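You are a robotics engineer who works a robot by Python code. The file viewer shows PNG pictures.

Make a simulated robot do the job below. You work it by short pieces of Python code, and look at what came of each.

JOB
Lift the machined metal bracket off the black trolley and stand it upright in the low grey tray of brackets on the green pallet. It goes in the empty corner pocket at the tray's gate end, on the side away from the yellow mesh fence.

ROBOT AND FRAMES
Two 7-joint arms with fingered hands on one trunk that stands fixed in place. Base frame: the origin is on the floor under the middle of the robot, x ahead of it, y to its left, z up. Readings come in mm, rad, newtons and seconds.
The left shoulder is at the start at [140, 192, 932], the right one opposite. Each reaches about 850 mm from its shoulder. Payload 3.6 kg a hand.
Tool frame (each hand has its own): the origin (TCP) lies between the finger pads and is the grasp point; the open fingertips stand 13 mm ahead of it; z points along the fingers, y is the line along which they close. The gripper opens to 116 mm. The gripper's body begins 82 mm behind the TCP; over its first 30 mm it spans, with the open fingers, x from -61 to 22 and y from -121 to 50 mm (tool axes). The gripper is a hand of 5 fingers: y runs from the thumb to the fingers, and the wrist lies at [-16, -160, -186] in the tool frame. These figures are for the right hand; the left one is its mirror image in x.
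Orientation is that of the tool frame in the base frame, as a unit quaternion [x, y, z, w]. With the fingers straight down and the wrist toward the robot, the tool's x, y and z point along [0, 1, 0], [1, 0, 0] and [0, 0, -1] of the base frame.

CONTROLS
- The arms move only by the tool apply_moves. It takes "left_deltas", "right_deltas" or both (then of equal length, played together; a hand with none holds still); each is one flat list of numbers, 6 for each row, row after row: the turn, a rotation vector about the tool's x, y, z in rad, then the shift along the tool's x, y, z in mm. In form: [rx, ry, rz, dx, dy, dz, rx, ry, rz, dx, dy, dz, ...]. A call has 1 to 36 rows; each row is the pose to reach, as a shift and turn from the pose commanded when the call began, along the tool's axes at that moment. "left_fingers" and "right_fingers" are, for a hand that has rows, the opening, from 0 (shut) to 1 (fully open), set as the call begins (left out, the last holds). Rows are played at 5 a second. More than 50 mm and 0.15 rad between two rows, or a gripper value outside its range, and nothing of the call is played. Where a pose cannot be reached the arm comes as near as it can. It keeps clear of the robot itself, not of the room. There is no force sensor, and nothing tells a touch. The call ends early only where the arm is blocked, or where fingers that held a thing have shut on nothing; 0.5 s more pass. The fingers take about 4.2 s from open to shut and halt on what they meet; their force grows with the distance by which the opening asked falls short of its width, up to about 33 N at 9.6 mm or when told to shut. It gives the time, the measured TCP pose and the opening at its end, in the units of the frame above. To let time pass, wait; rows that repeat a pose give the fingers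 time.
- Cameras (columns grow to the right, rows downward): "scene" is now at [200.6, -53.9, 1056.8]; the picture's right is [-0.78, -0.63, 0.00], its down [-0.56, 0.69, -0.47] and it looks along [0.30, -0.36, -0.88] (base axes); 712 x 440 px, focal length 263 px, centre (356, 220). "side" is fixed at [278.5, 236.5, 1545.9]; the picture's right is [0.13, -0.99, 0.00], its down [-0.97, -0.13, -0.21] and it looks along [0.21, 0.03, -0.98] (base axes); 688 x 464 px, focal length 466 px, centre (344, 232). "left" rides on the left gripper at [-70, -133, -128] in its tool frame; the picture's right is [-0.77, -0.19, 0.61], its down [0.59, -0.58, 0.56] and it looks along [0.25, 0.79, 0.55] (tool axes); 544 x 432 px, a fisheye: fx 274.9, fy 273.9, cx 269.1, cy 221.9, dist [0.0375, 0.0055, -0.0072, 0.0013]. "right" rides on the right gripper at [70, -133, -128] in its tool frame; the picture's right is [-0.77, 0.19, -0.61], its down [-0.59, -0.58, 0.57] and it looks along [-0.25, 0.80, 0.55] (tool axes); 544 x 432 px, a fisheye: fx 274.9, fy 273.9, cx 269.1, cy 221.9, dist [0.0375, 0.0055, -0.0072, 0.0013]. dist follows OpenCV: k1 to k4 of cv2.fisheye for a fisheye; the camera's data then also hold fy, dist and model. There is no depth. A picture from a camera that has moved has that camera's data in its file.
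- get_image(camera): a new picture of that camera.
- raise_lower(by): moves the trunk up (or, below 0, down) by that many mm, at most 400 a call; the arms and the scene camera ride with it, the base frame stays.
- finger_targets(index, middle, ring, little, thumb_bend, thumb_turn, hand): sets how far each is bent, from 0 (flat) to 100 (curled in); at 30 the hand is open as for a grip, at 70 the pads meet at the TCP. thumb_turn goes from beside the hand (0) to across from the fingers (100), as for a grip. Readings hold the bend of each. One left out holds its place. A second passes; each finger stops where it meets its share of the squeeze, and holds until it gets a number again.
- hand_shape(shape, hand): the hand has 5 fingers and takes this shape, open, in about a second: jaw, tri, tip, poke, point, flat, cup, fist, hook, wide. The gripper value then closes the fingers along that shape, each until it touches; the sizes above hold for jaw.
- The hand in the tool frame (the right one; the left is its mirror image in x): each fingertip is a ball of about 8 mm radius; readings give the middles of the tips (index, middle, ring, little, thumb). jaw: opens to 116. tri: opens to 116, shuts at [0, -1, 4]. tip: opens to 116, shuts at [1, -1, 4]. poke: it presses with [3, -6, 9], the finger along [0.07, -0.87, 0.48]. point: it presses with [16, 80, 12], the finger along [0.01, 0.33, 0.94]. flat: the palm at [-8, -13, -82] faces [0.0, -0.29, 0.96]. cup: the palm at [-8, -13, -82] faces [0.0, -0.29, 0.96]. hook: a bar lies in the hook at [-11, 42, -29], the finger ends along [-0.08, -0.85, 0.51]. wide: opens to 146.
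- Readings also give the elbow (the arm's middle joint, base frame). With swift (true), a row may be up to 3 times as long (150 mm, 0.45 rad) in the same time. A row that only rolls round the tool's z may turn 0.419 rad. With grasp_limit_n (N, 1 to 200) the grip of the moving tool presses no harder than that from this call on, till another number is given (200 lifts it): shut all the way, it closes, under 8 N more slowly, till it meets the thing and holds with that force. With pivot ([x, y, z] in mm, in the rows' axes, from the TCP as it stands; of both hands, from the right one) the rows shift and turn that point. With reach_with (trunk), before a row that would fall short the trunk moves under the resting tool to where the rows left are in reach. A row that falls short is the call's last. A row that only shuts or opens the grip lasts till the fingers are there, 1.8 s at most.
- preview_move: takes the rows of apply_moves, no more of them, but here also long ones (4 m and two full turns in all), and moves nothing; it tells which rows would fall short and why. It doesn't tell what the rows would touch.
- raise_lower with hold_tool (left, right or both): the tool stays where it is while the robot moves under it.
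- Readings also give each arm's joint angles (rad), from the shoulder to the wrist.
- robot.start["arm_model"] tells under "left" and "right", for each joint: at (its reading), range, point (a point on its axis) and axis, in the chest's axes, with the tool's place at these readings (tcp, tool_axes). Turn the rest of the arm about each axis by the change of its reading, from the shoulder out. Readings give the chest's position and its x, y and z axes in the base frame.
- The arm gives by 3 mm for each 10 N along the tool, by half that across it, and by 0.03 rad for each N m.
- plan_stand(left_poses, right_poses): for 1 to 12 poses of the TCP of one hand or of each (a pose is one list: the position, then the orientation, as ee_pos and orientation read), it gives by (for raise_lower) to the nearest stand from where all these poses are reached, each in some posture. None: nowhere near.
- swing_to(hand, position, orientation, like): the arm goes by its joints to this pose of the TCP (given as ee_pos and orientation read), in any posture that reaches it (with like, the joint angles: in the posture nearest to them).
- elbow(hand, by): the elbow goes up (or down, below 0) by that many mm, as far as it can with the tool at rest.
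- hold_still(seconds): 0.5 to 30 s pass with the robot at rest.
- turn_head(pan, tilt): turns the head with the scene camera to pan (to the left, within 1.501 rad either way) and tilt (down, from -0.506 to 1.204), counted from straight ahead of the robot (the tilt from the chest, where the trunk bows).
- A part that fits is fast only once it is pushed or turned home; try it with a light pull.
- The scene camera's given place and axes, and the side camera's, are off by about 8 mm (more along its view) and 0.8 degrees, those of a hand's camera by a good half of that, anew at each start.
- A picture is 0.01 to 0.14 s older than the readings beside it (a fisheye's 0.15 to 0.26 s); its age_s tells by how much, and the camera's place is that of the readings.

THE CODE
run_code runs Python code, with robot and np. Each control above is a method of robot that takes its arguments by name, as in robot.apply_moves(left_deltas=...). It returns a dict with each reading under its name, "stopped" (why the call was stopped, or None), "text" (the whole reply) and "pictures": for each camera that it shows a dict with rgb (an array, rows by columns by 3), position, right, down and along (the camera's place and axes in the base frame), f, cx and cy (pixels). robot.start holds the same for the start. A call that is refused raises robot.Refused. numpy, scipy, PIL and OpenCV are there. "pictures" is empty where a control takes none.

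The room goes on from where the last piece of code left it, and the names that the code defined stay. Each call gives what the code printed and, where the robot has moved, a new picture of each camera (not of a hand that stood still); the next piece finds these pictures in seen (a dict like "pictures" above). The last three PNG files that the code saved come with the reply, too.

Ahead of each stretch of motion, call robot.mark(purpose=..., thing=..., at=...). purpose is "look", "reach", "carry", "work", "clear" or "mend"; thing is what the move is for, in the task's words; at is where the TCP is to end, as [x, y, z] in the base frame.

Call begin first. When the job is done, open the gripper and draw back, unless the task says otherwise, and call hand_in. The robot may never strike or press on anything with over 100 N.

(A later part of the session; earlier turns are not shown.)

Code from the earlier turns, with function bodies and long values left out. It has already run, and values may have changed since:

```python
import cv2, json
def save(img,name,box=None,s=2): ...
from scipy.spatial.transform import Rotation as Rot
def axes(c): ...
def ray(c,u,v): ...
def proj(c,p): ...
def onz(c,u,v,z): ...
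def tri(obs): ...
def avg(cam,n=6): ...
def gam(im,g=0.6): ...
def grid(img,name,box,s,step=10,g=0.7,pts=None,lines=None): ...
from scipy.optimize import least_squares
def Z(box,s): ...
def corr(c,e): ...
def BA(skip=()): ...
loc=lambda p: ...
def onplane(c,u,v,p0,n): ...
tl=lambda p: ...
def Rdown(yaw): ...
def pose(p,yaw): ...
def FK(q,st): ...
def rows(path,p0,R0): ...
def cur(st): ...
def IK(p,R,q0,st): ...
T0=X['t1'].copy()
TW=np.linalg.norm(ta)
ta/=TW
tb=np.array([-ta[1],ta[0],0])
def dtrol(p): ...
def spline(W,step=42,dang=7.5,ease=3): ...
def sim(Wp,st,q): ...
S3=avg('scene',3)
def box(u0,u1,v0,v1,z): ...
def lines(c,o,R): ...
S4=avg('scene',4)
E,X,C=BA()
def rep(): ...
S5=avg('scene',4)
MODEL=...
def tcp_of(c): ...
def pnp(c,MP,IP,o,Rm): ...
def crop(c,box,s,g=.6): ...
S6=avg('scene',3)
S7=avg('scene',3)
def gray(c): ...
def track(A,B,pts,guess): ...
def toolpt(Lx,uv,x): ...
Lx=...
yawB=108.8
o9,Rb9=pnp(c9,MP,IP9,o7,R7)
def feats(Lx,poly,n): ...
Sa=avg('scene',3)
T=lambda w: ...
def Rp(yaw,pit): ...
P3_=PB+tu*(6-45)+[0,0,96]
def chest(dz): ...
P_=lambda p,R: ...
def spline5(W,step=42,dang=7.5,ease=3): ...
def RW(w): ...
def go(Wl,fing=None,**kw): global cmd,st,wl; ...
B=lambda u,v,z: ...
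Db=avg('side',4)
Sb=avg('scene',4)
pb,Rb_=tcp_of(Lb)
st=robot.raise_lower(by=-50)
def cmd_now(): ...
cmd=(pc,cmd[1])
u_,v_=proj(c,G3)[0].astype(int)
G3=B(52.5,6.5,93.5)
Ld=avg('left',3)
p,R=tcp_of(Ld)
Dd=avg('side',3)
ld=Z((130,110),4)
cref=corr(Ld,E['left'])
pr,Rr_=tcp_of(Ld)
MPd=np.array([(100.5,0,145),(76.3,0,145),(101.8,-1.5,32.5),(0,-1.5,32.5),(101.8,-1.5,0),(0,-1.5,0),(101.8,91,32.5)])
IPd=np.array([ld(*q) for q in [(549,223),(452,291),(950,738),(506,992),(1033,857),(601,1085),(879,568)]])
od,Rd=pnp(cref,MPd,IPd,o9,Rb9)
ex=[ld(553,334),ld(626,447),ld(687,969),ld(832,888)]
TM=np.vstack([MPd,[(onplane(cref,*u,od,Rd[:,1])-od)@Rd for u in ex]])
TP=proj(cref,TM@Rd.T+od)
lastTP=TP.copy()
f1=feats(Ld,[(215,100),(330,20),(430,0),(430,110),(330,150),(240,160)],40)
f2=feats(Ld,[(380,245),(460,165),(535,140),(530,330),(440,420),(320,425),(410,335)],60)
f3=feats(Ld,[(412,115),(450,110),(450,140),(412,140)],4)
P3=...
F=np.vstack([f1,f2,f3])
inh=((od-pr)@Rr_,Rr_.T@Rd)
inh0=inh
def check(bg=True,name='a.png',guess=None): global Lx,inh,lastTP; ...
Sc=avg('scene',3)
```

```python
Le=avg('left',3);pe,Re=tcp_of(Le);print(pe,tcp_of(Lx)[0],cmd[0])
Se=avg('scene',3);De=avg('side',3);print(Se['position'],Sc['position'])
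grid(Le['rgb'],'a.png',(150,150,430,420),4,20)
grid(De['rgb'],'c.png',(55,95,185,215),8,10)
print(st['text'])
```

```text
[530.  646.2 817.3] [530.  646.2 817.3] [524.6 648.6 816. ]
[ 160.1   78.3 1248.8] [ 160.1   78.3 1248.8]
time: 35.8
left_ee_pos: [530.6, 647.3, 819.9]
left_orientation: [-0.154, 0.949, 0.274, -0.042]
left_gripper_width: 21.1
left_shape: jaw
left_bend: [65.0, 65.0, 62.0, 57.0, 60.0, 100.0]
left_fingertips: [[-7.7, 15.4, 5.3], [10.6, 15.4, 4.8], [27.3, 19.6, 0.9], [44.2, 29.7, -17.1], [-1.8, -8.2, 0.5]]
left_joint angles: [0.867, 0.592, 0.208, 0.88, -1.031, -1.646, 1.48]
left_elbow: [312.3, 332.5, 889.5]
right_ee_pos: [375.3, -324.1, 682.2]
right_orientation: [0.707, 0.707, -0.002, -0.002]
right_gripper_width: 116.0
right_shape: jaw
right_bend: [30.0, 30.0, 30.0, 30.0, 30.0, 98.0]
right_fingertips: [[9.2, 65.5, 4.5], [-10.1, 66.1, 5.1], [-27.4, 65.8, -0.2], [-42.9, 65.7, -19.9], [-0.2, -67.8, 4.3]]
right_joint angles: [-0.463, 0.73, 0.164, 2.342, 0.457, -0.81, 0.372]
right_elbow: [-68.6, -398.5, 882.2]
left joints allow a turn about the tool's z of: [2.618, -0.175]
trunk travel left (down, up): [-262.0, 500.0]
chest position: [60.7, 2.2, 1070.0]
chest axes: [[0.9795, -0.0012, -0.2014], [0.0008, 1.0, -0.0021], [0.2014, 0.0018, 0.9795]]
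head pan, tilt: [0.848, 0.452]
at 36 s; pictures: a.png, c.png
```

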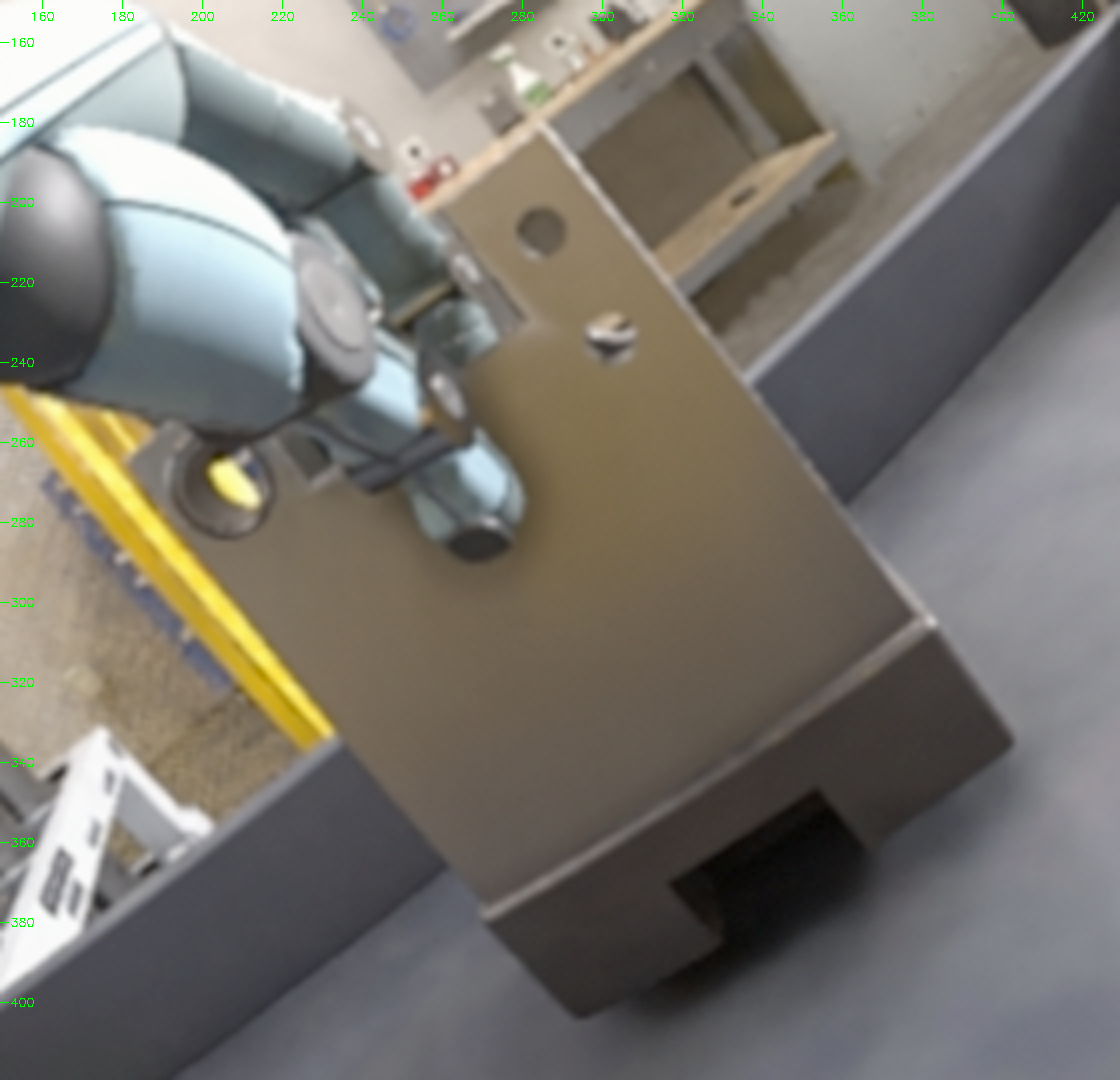

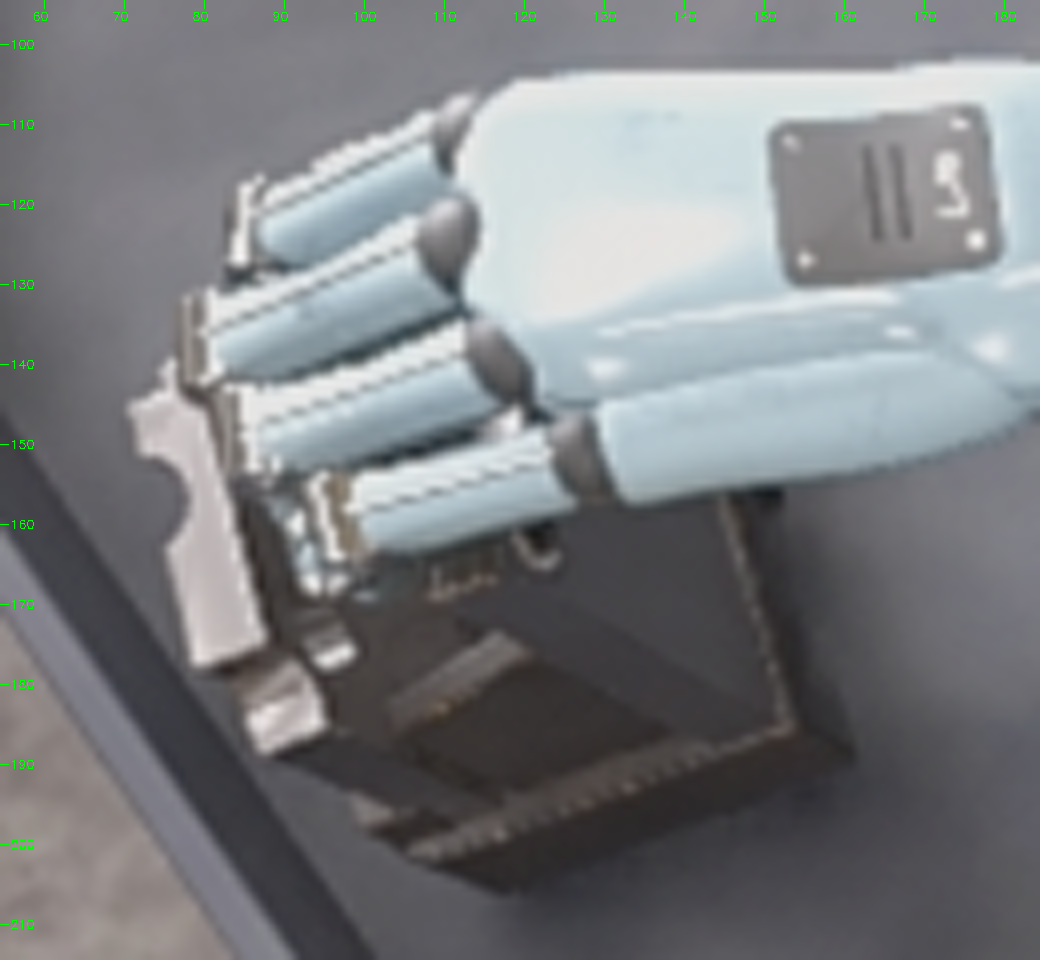

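```python
le=Z((150,150),4);de=Z((55,95),8)
Me=np.vstack([TM[[0,1,2,3,4,5,7,8,9,10]],[(0,0,145)]]);Ie=np.array([le(*q) for q in [(541,130),(444,206),(936,623),(483,915),(1015,745),(581,1020),(541,232),(611,337),(669,882),(820,790),(131,466)]])
ce=corr(Le,E['left']);oe,Rbe=pnp(ce,Me,Ie,od,Rd)
def desc(o,Rb): print('bracket yaw %.1f  v-slope %.1f  u-slope %.1f'%(np.degrees(np.arctan2(Rb[1,1],Rb[0,1])),np.degrees(np.arcsin(Rb[2,1])),np.degrees(np.arcsin(Rb[2,0]))),'corner z',(np.array(MODEL[5])@Rb.T+o)[:,2],o)
desc(oe,Rbe);print((pe-oe)@Rbe);print((np.array(st['left_fingertips'])@Re.T+pe-oe)@Rbe)
Ms=np.array([(19.5,82.3,118),(19.5,66.5,118),(81.4,82.3,118),(0,-1.5,33),(0,-1.5,0),(0,91,33),(0,91,0)])
cd=corr(De,E['side'])
I0=np.array([de(*q) for q in [(161,653),(238,638),(133,378),(740,770),(797,806),(335,852),(408,891)]]);I1=np.array([de(*q) for q in [(195,672),(267,648),(127,404),(793,724),(855,756),(408,853),(488,893)]])
desc(*pnp(cd,Ms,I0,od,Rd));desc(*pnp(cd,Ms,I1,od,Rd))
print('obs shift',(I1-I0).tolist());print('pred shift',(proj(cd,Ms@Rbe.T+oe)-proj(cd,Ms@Rd.T+od)).round(1).tolist())
for dz in (-4,-8): print(dz,(proj(cd,Ms@Rbe.T+oe+[0,0,dz])-proj(cd,Ms@Rd.T+od)).round(1).tolist())
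```

```text
rms 0.85
bracket yaw 116.1  v-slope -7.3  u-slope 1.1 corner z [698.  709.8 711.8 700. ] [493.2 611.4 709.6]
[ 50.5   1.2 107.8]
[[ 60.3  15.3 113.2]
 [ 42.2  17.5 114.1]
 [ 25.9  20.5 120.2]
 [  9.2  19.1 141. ]
 [ 51.3  -5.  102.2]]
rms 0.22
bracket yaw 110.0  v-slope 0.9  u-slope 1.0 corner z [690.4 689.  690.8 692.2] [478.6 632.7 689. ]
rms 0.31
bracket yaw 116.5  v-slope -3.9  u-slope 2.1 corner z [693.8 700.1 703.9 697.6] [489.9 616.2 700. ]
obs shift [[4.25, 2.375], [3.625, 1.25], [-0.75, 3.25], [6.625, -5.75], [7.25, -6.25], [9.125, 0.125], [10.0, 0.25]]
pred shift [[-1.1, -0.5], [-1.8, -1.9], [-6.2, -0.2], [2.9, -10.4], [5.0, -11.1], [6.5, -2.9], [8.4, -3.9]]
-4 [[0.3, 0.3], [-0.5, -1.2], [-4.8, 0.7], [3.8, -9.7], [5.8, -10.5], [7.6, -2.3], [9.4, -3.4]]
-8 [[1.6, 1.0], [0.8, -0.4], [-3.4, 1.6], [4.7, -9.0], [6.6, -9.8], [8.7, -1.7], [10.4, -2.8]]
at 36 s; pictures: none, as the robot has not moved
```

```python
cs=corr(Se,E['scene'])
for n,m,ds,dd in [('B',(0,91,0),(3.6,3.1),(10,.25)),('A',(0,-1.5,0),(6.5,-1.6),(7.25,-6.25))]:
    w=np.array(m)@Rd.T+od
    q,e=tri([(cs,*(proj(cs,w)[0]+ds)),(cd,*(proj(cd,w)[0]+dd))]);print(n,(q-w),e)
for n,c in dict(S3=S3,S4=S4,S5=S5,S6=S6,S7=S7,Sa=Sa,Sb=Sb,Se=Se).items(): print(n,c['position'],(1000*np.array(c['right']))[2],1000*np.array(c['along']))
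tips=np.array(st['left_fingertips'])@Re.T+pe
grid(Le['rgb'],'a.png',(190,170,330,310),8,10,pts=proj(ce,tips))
grid(Se['rgb'],'b.png',(290,222,350,298),14,10,g=.5,pts=proj(cs,tips))
```

```text
B [  2.6 -17.6  -3. ] [0.1, 0.1]
A [ 12.5 -16.    9.8] [1.0, 1.0]
S3 [ 137.2   75.9 1301.1] -0.2 [ 594.8  675.1 -436.5]
S4 [ 137.4   76.2 1300.6] -0.1 [ 594.7  675.1 -436.6]
S5 [ 137.6   74.3 1300.7] -1.1 [ 595.6  674.8 -435.7]
S6 [ 139.6   80.2 1299.9] 0.4 [ 592.6  674.7 -440. ]
S7 [ 137.4   76.1 1300.6] -0.2 [ 594.8  675.  -436.6]
Sa [ 137.4   76.1 1300.6] -0.1 [ 594.9  674.9 -436.6]
Sb [ 137.4   76.1 1300.6] -0.1 [ 594.8  675.  -436.6]
Se [ 160.1   78.3 1248.8] -0.3 [ 594.4  673.7 -439.2]
at 36 s; pictures: a.png, b.png
```

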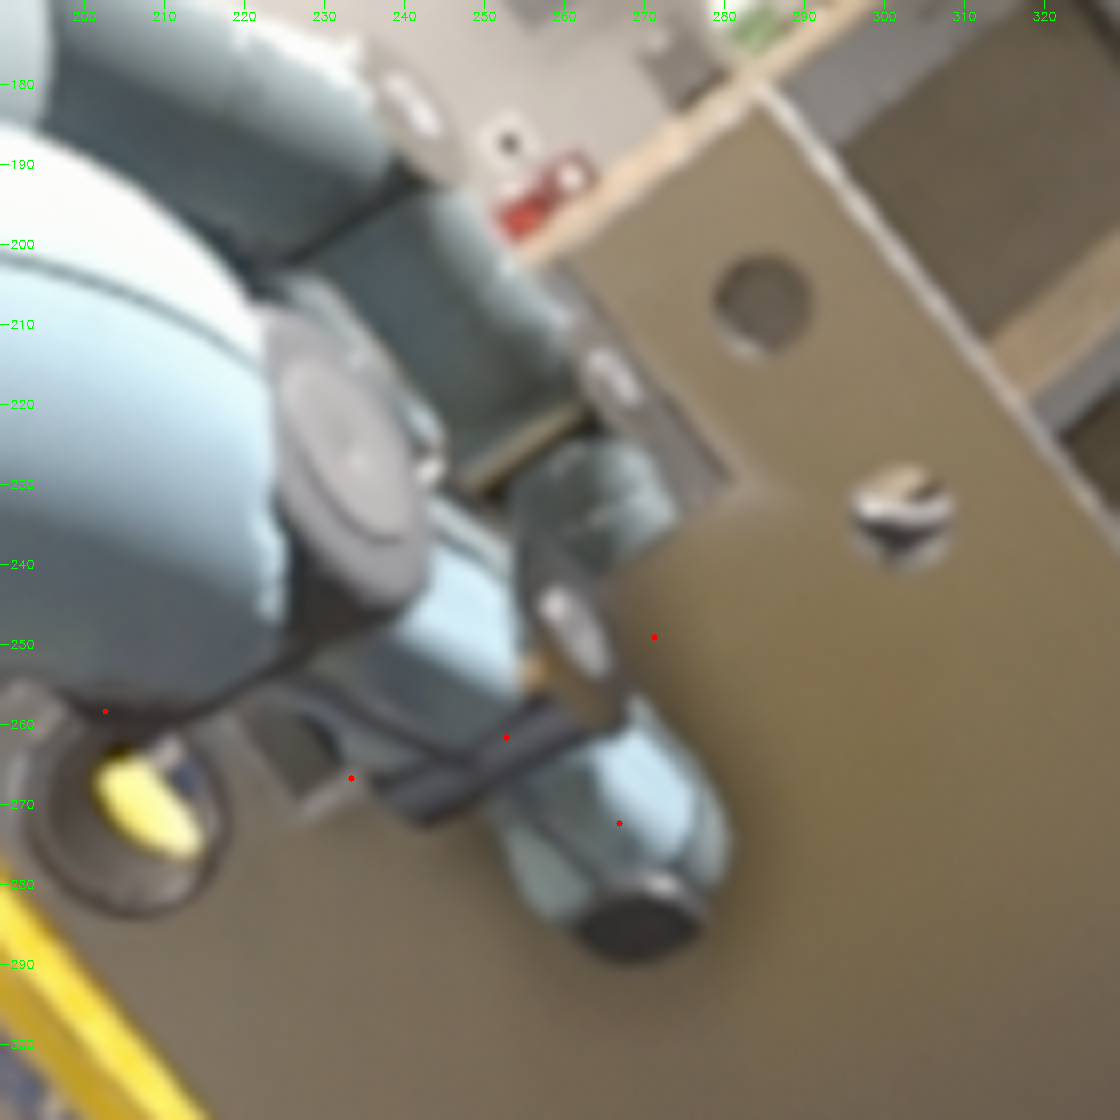

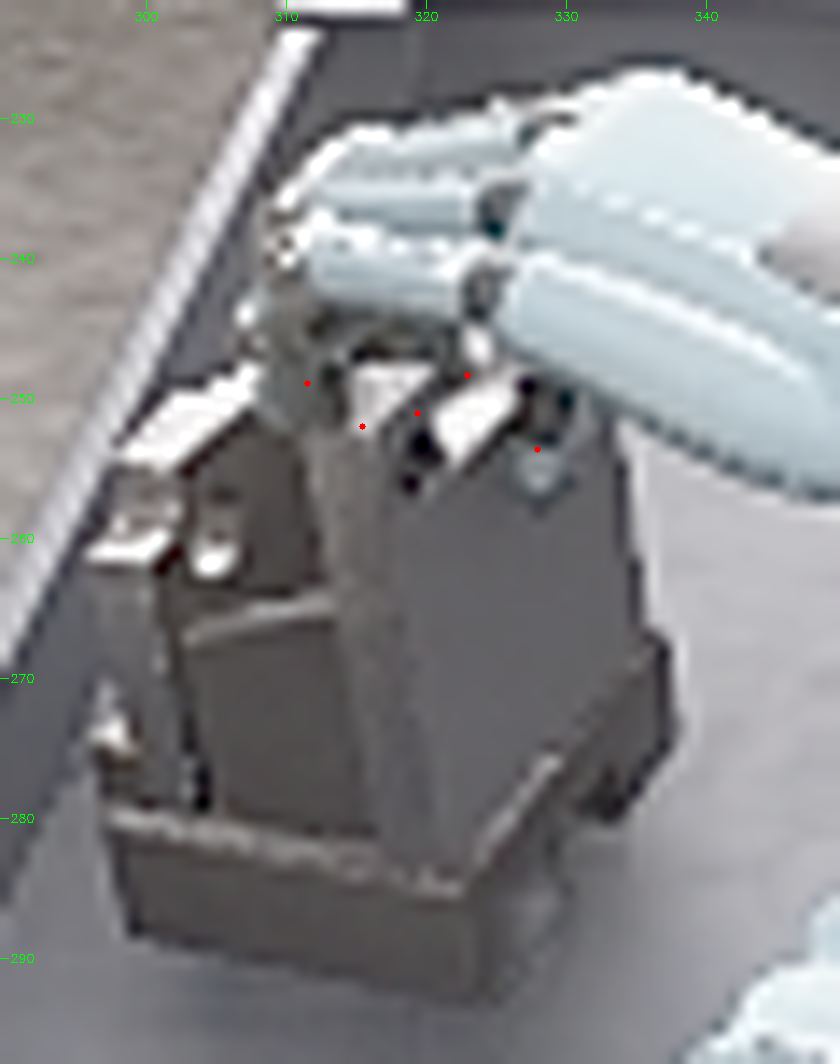

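```python
def match(A,Bc,uv,guess,h=10,s=6,rng=7):
    def patch(c,uv,h): 
        M=np.array([[1/s,0,uv[0]-h],[0,1/s,uv[1]-h]]);return cv2.warpAffine(c['rgb'],M,(2*h*s+1,2*h*s+1),flags=cv2.INTER_CUBIC|cv2.WARP_INVERSE_MAP)
    m=cv2.minMaxLoc(cv2.matchTemplate(patch(Bc,guess,h+rng),patch(A,uv,h),cv2.TM_CCOEFF_NORMED));return np.array(guess)+np.array(m[3])/s-rng,m[1]
csb=corr(Sb,E['scene'])
for n,a_,b_ in [('little mcp',(328,239.8),(106.5,139.8)),('plate',(355.5,238.3),(147.3,104.3))]:
    w,e=tri([(csb,*a_),(cd,*b_)]);wt=(w-pb)@Rb_;wp=pe+Re@wt
    ms,k1=match(Sb,Se,a_,proj(cs,wp)[0]+a_-proj(csb,w)[0],h=7);md,k2=match(Db,De,b_,proj(cd,wp)[0]+b_-proj(cd,w)[0],h=15 if n=='plate' else 8)
    q,e2=tri([(cs,*ms),(cd,*md)]);print(n,wt,q-wp,e,e2,round(k1,2),round(k2,2))
print(robot.preview_move(left_deltas=[0.]*6)['text']);print(cmd_now(),cmd[0])
```

```text
little mcp [ 48.4   8.8 -85.2] [-3.  -1.5 -2.2] [1.8, 1.8] [1.6, 1.6] 0.84 0.8
plate [   7.1  -44.7 -119.4] [ 0.3  0.9 -5.8] [1.0, 1.0] [0.3, 0.3] 0.89 0.87
every row is in reach
left fingertips at the last pose, as now bent (base frame): [[527.0, 666.0, 820.0], [510.0, 660.0, 820.0], [492.0, 656.0, 826.0], [478.0, 650.0, 847.0], [528.0, 643.0, 812.0]]
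[524.4 648.8 816.2] [524.6 648.6 816. ]
at 36 s; pictures: scene, side
```

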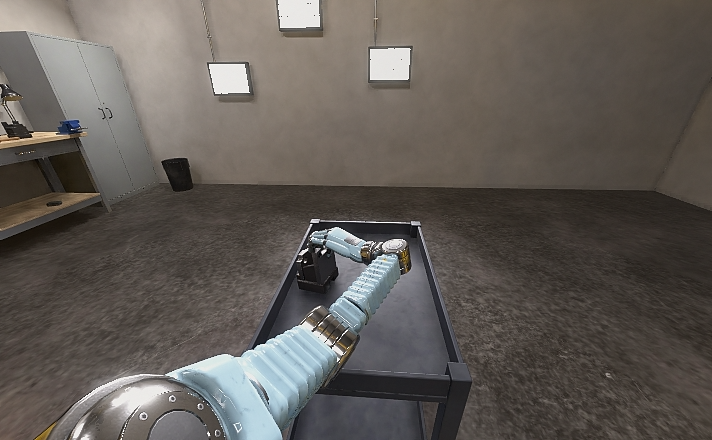

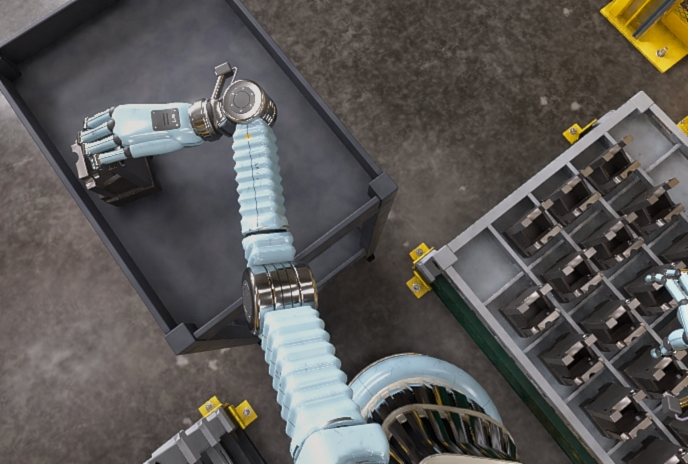

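```python
vy=Rdown(yawB)[:,1];c0=cmd[0].copy()
tgt=c0-vy*12+[0,0,-19]
robot.mark(purpose="mend",thing="machined metal bracket",at=tgt.round().tolist())
go(np.array([[*(c0+(tgt-c0)*t),yawB,33] for t in (.12,.28,.46,.64,.8,.92,1)]))
for i in range(4): Lx=avg('left',2);p,R=tcp_of(Lx);print(p-cmd[0],np.degrees(Rot.from_matrix(cmd[1].T@R).as_rotvec()))
grid(Lx['rgb'],'a.png',(150,150,430,420),4,20)
Sf=avg('scene',3);print(Sf['position']);grid(Sf['rgb'],'b.png',(290,222,350,298),12,10,g=.5)
Df=avg('side',3);grid(Df['rgb'],'c.png',(55,95,185,215),8,10)
```

```text
{'stopped': 'stopped in row 3 (left hand): the held thing left the tool; the commanded pose is now the measured one', 'time': 36.7, 'left_ee_pos': [524.9, 650.5, 824.2], 'left_orientation': [-0.162, 0.943, 0.289, -0.038], 'left_gripper_width': 0.1, 'left_shape': 'jaw', 'left_bend': [71.0, 71.0, 69.0, 67.0, 69.0, 100.0], 'left_fingertips': [[-9.1, 4.9, 4.7], [10.2, 5.1, 4.9], [28.3, 9.7, -0.9], [44.2, 14.2, -17.4], [0.0, -3.4, 2.3]], 'left_joint angles': [0.876, 0.595, 0.199, 0.846, -1.056, -1.641, 1.515], 'left_elbow': [311.0, 332.4, 890.9], "left joints allow a turn about the tool's z of": [2.618, -0.175], 'chest position': [59.5, 0.5, 1069.4]}
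[ 0.6 -1.3 -1.7] [-0.2 -0.1 -0. ]
[ 0.6 -1.3 -1.7] [-0.2 -0.1 -0. ]
[ 0.6 -1.3 -1.7] [-0.2 -0.1 -0. ]
[ 0.6 -1.3 -1.7] [-0.2 -0.1 -0. ]
[ 157.1   75.8 1249.2]
at 37 s; pictures: scene, left, side, a.png, b.png, c.png
```

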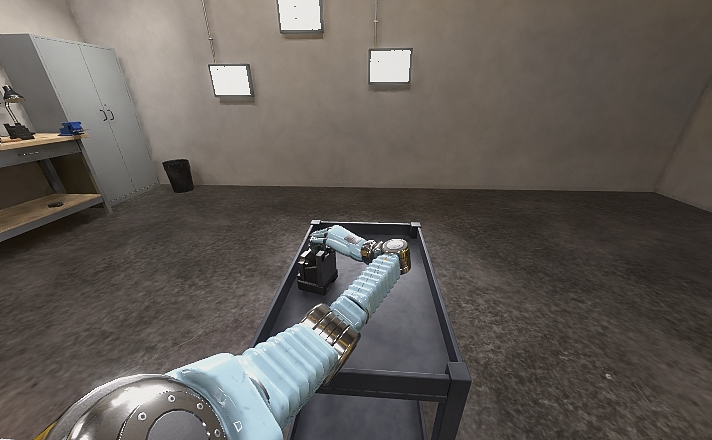

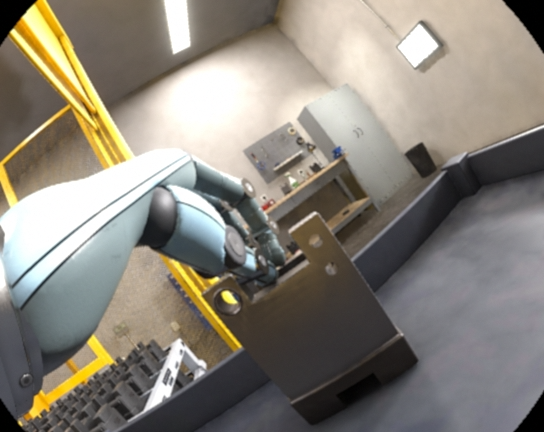

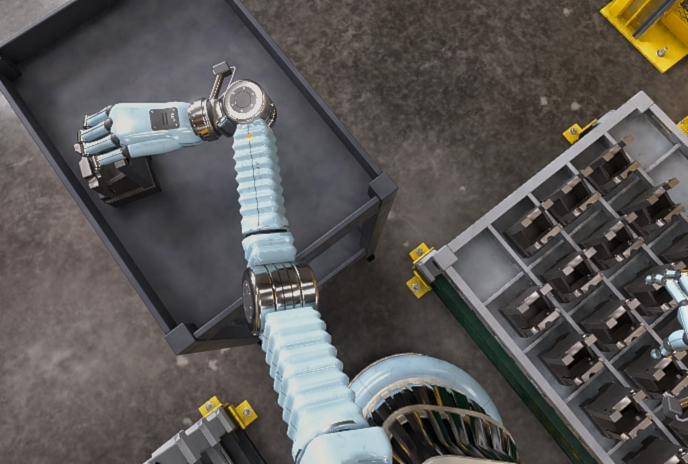

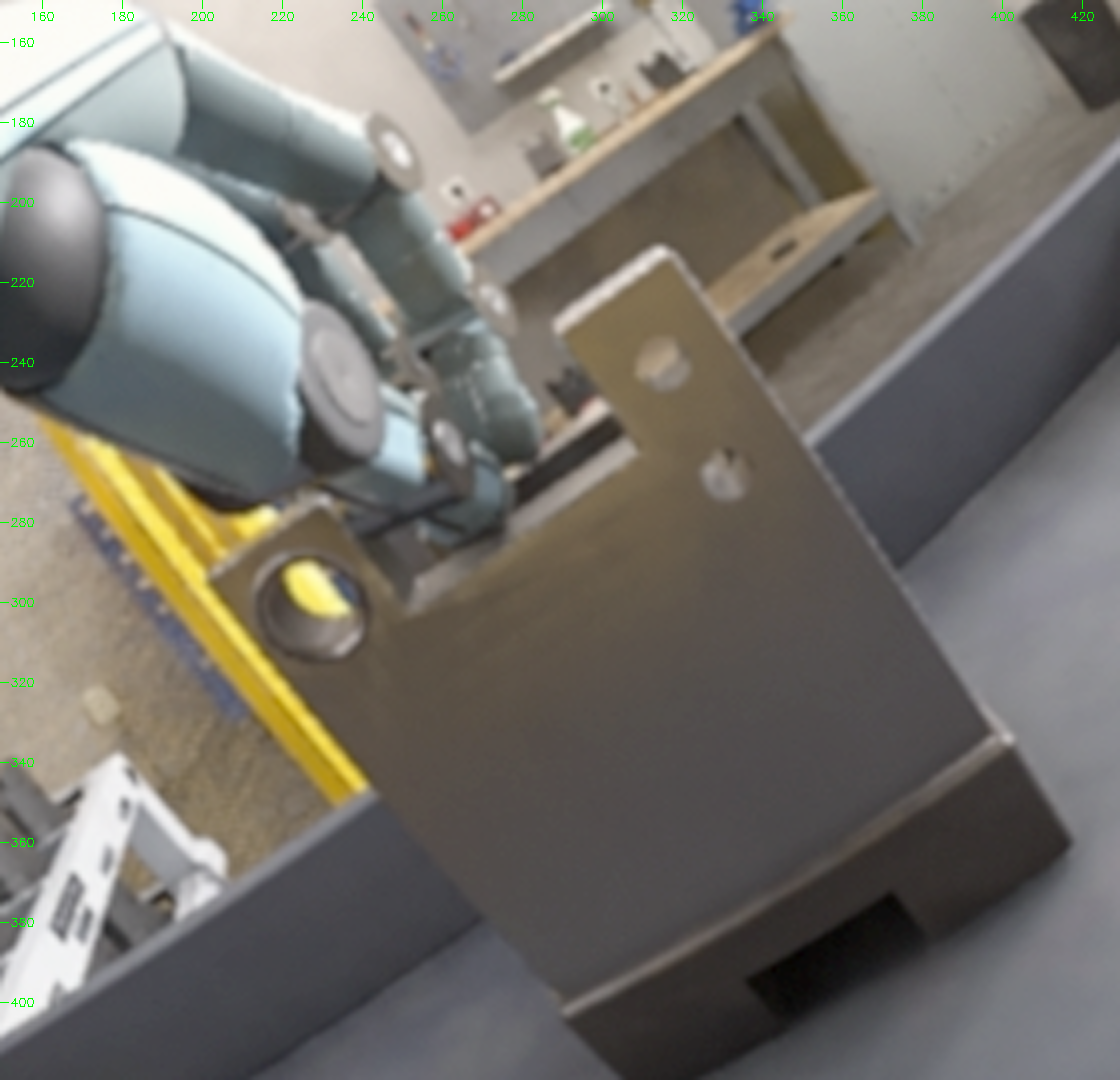

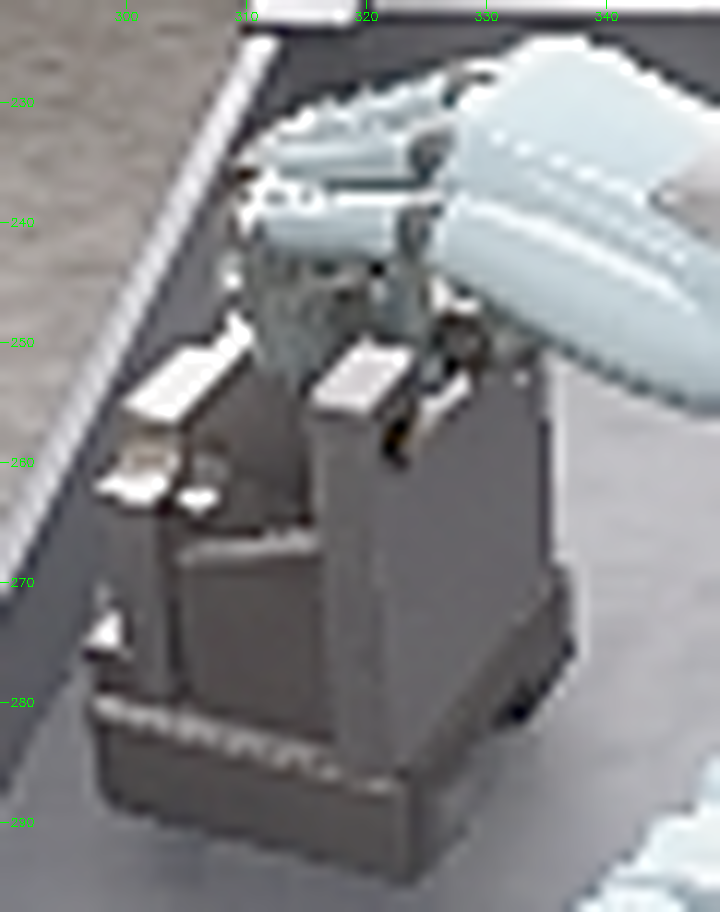

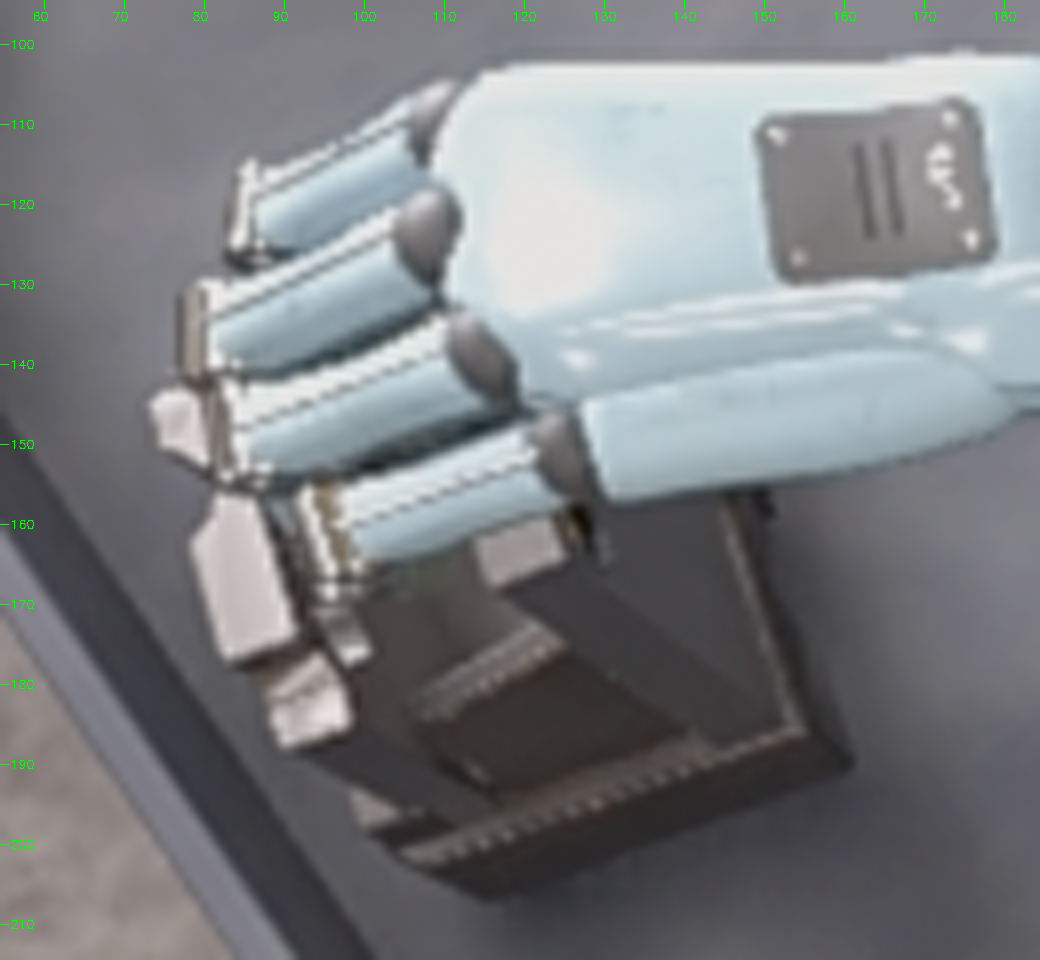

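```python
Lf=Lx;cf=corr(Lf,E['left']);pf,Rf=tcp_of(Lf)
Mf=np.vstack([TM[[0,1,2,3,4,7,8,9,10]],[(0,0,145),(29,0,145)]]);If=np.array([le(*q) for q in [(673,256),(560,337),(1012,744),(562,1013),(1073,845),(663,364),(727,474),(748,982),(891,893),(208,580),(325,508)]])
desc(*pnp(cf,Mf,If,oe,Rbe))
def flat(c,M,I,o,yaw,z=None):
    f=lambda x:(proj(c,M@Rot.from_euler('z',x[2]-90,degrees=True).as_matrix().T+[x[0],x[1],x[3] if z is None else z])-I).ravel()
    s=least_squares(f,[o[0],o[1],yaw,o[2]],loss='soft_l1');print('flat',s.x,np.sqrt(np.mean(s.fun**2)).round(2));return np.array([s.x[0],s.x[1],s.x[3] if z is None else z]),s.x[2]
of,yf=flat(cf,Mf,If,oe,116)
I2=np.array([de(*q) for q in [(228,665),(302,640),(149,402),(803,729),(855,767),(400,857),(485,903)]])
flat(cd,Ms,I2,oe,116,688.3);flat(cd,Ms,I0,oe,110,688.3);print(o9)
Rbf=Rot.from_euler('z',yf-90,degrees=True).as_matrix();print((pf-of)@Rbf,((np.array(st['left_fingertips'])@Rf.T+pf-of)@Rbf))
def rollpt(o,Rb,dl,loc=(51,74.5,86)):
    t=np.radians(dl);v=loc[1]+1.5;z=loc[2]
    return o+Rb@np.array([loc[0],v*np.cos(t)-z*np.sin(t)-1.5,v*np.sin(t)+z*np.cos(t)])
def dedge(p):
    u=(p-T0)@ta;v=(p-T0)@tb
    dn=np.linalg.norm([max(-u,u-TW,0),max(-v,v-20,0),max(p[2]-742,0)]);dr=np.linalg.norm([max(TW-20-u,u-TW,0),max(-v,v-800,0),max(p[2]-742,0)])
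    return min(dn,dr)
def sim5(Wp,s_,q,every=1):
    q=np.array(q)
    for i,w in enumerate(Wp):
        q,e=IK(w[:3],RW(w),q,s_);J=FK(q,s_)[2]
        if i%every==0 or i==len(Wp)-1: print(np.round(w),'err %.1f'%e,'elb',J[3].round(),'j6',J[5].round(),'clr %.0f'%min(dedge(J[3]+(J[5]-J[3])*t) for t in np.linspace(0,1,20)),np.round(q,2).tolist())
    return q
for dz in (40,10):
    print(dz);s_=chest(dz);q,_=IK(rollpt(of,Rbf,0),Rp(yf,4),np.array(st['left_joint angles']),s_)
    sim5(np.array([[*rollpt(of,Rbf,d),yf,4+d] for d in (0,15,30,45)]),s_,q)
```

```text
rms 0.93
bracket yaw 119.0  v-slope -0.8  u-slope -0.0 corner z [685.  686.3 686.2 685. ] [489.6 615.4 686.2]
flat [489.4 615.9 118.7 686.4] 0.92
flat [490.1 620.7 118.6 709.6] 0.65
flat [478.3 632.6 109.9 709.6] 0.38
[476.  625.4 689. ]
[ 47.6  11.9 136.1] [[ 57.7  17.  135.2]
 [ 38.8  20.5 134.7]
 [ 20.8  24.1 141.6]
 [  3.9  21.4 157.4]
 [ 47.5  10.4 132.3]]
40
[498. 706. 772. 119.   4.] err 0.0 elb [343. 388. 854.] j6 [567. 546. 947.] clr 112 [1.05, 0.85, 0.56, 0.94, -0.72, -1.76, 1.17]
[510. 684. 789. 119.  19.] err 0.0 elb [347. 371. 834.] j6 [598. 490. 913.] clr 92 [1.02, 0.78, 0.39, 0.99, -0.88, -1.79, 1.25]
[524. 659. 799. 119.  34.] err 0.0 elb [352. 354. 821.] j6 [623. 443. 864.] clr 79 [1.02, 0.72, 0.22, 0.93, -1.05, -1.82, 1.36]
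[538. 633. 801. 119.  49.] err 0.0 elb [363. 334. 817.] j6 [642. 409. 802.] clr 74 [1.06, 0.67, 0.07, 0.75, -1.21, -1.85, 1.5]
10
[498. 706. 772. 119.   4.] err 0.0 elb [351. 394. 829.] j6 [567. 546. 947.] clr 87 [1.09, 0.88, 0.57, 1.01, -0.72, -1.82, 1.1]
[510. 684. 789. 119.  19.] err 0.0 elb [353. 379. 807.] j6 [598. 490. 913.] clr 65 [1.05, 0.82, 0.4, 1.08, -0.87, -1.84, 1.17]
[524. 659. 799. 119.  34.] err 0.0 elb [354. 364. 792.] j6 [623. 443. 864.] clr 50 [1.03, 0.77, 0.23, 1.05, -1.03, -1.86, 1.26]
[538. 633. 801. 119.  49.] err 0.0 elb [360. 349. 782.] j6 [642. 410. 802.] clr 40 [1.04, 0.72, 0.07, 0.93, -1.2, -1.89, 1.37]
at 37 s; pictures: none, as the robot has not moved
```

```python
of[2]=688.0
Bf=lambda u,v,z:of+Rbf@np.array([u,v,z],float)
Rm=cmd[1];yw0=np.degrees(np.arctan2(Rm[1,1],Rm[0,1]));pt0=np.degrees(np.arcsin(Rm[2,1]));print(yw0,pt0)
robot.mark(purpose="mend",thing="machined metal bracket",at=Bf(51,74,170).round().tolist())
W=spline5([[*cmd[0],yw0,pt0],[*Bf(48.5,22,158),yw0+1,30],[*Bf(51,74,170),yf,5]],step=20,dang=6,ease=1)
print(robot.preview_move(left_deltas=rows([(w[:3],RW(w)) for w in W],*cmd))['text'])
go(W,fing=0.40)
avg('left',4);Lg=avg('left',3);p,R=tcp_of(Lg);print((p-of)@Rbf)
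grid(Lg['rgb'],'a.png',(130,140,430,432),4,20,lines=lines(corr(Lg,E['left']),of,Rbf))
```

```text
109.95680502898922 33.85622784280695
every row is in reach
left fingertips at the last pose, as now bent (base frame): [[505.0, 713.0, 848.0], [488.0, 704.0, 848.0], [470.0, 700.0, 855.0], [455.0, 695.0, 871.0], [501.0, 701.0, 850.0]]
{'stopped': None, 'time': 38.6, 'left_ee_pos': [500.2, 705.2, 853.4], 'left_orientation': [-0.245, 0.969, 0.036, -0.015], 'left_gripper_width': 46.9, 'left_shape': 'jaw', 'left_bend': [54.0, 54.0, 54.0, 54.0, 53.0, 100.0], 'left_fingertips': [[-8.9, 29.9, 4.4], [10.3, 30.7, 4.8], [28.5, 30.8, 0.0], [43.2, 33.6, -16.0], [-0.4, -32.3, 4.8]], 'left_joint angles': [1.136, 0.833, 0.487, 0.583, -0.785, -1.623, 1.316], 'left_elbow': [336.8, 377.0, 989.6], "left joints allow a turn about the tool's z of": [2.094, 0.0], 'chest position': [60.7, 1.3, 1069.8]}
[ 51.3  72.6 162.7]
at 39 s; pictures: scene, left, side, a.png
```

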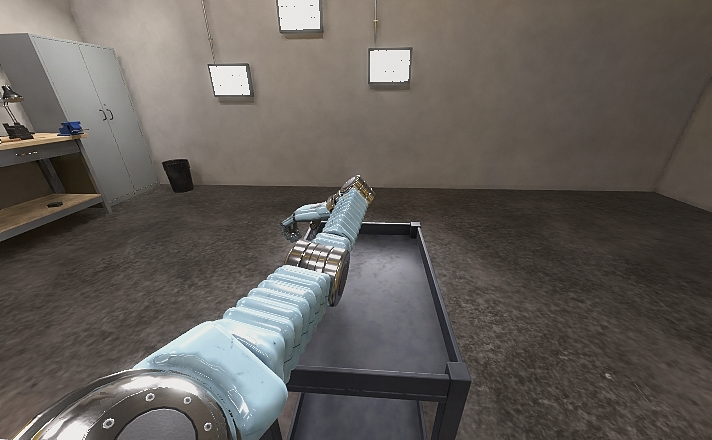

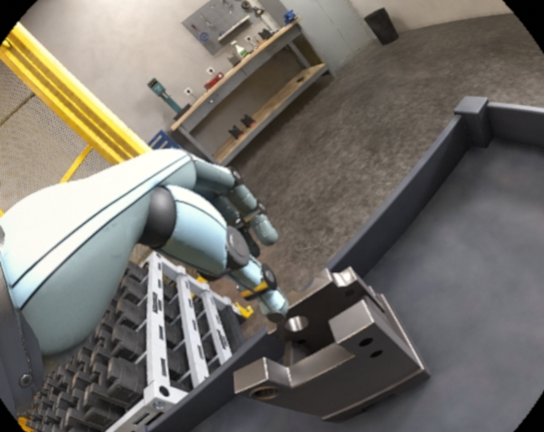

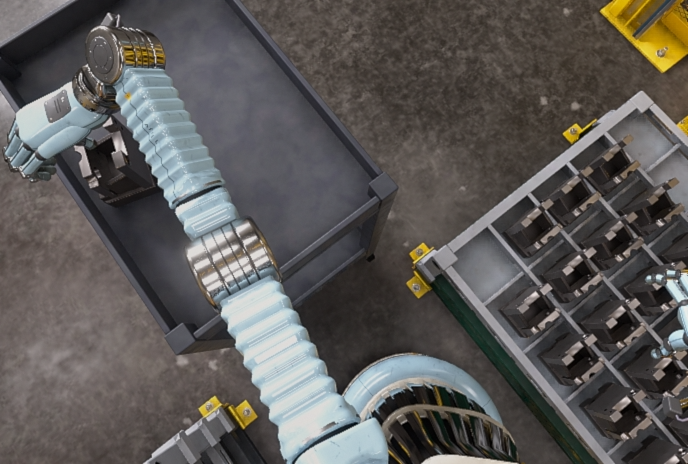

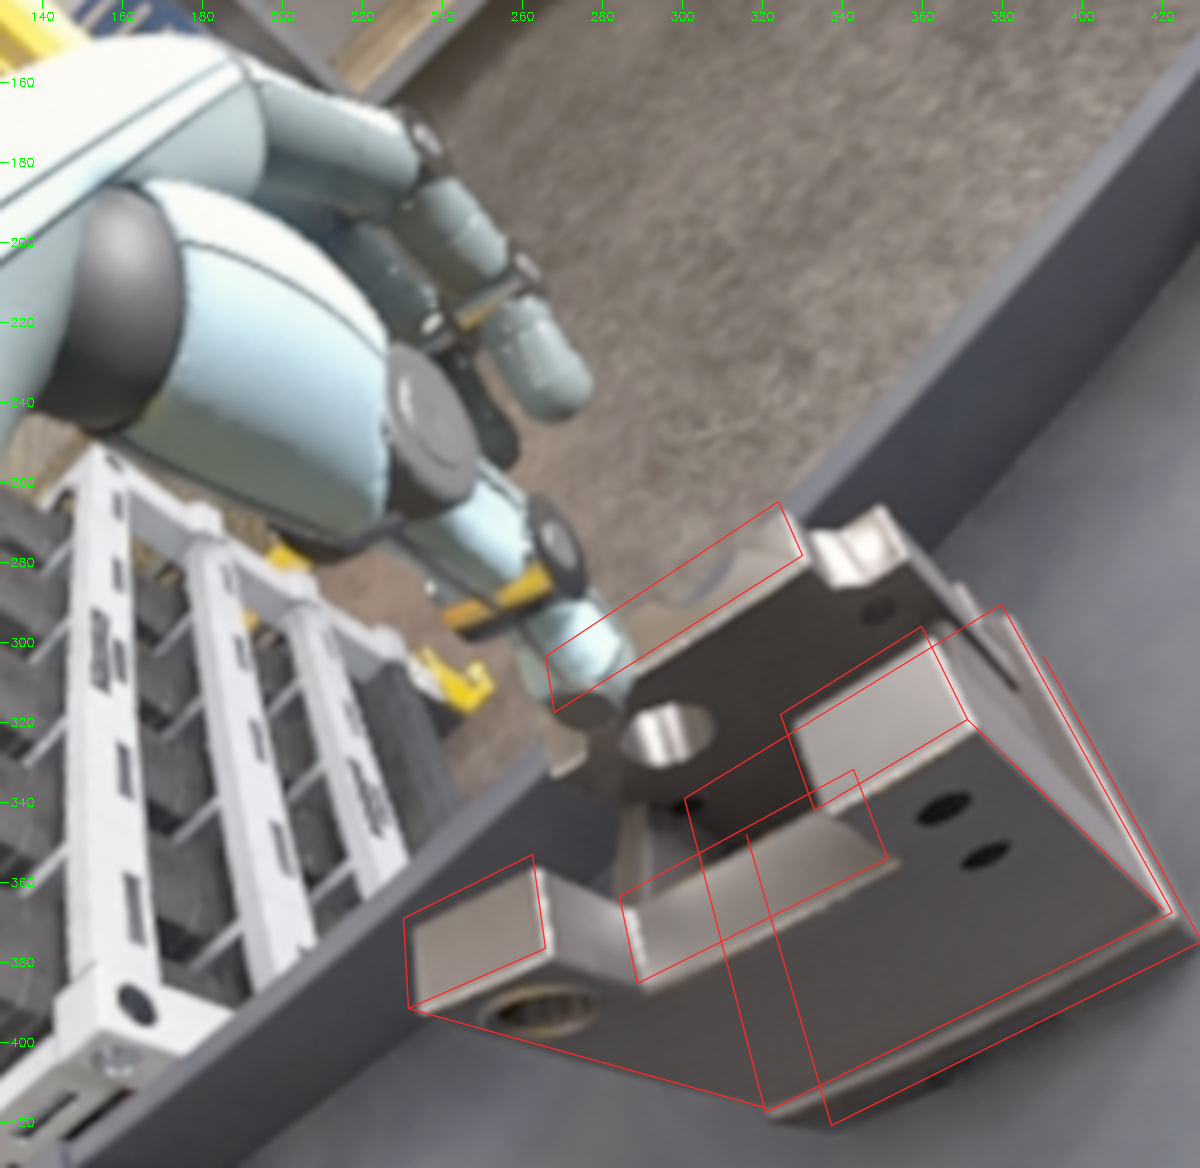

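```python
robot.mark(purpose="mend",thing="machined metal bracket",at=Bf(51,74,86).round().tolist())
st=robot.raise_lower(by=-78);rep()
pc=cmd_now();print('cmd',(pc-of)@Rbf);cmd=(pc,cmd[1])
avg('left',4);Lg=avg('left',3);p,R=tcp_of(Lg);print((p-of)@Rbf)
grid(Lg['rgb'],'a.png',(130,140,430,432),4,20,lines=lines(corr(Lg,E['left']),of,Rbf))
```

```text
{'stopped': None, 'time': 40.2, 'left_ee_pos': [499.1, 704.3, 774.9], 'left_orientation': [-0.246, 0.969, 0.039, -0.013], 'left_gripper_width': 46.9, 'left_shape': 'jaw', 'left_bend': [54.0, 54.0, 54.0, 54.0, 53.0, 100.0], 'left_fingertips': [[-8.9, 29.9, 4.4], [10.3, 30.7, 4.8], [28.5, 30.8, 0.0], [43.2, 33.6, -16.0], [-0.4, -32.3, 4.8]], 'left_joint angles': [1.047, 0.841, 0.511, 0.869, -0.702, -1.735, 1.225], 'left_elbow': [340.0, 387.6, 871.0], 'chest position': [88.7, -0.1, 993.8]}
cmd [51.1 73.1 86.6]
[51.5 71.2 86.9]
at 40 s; pictures: scene, right, left, side, a.png
```

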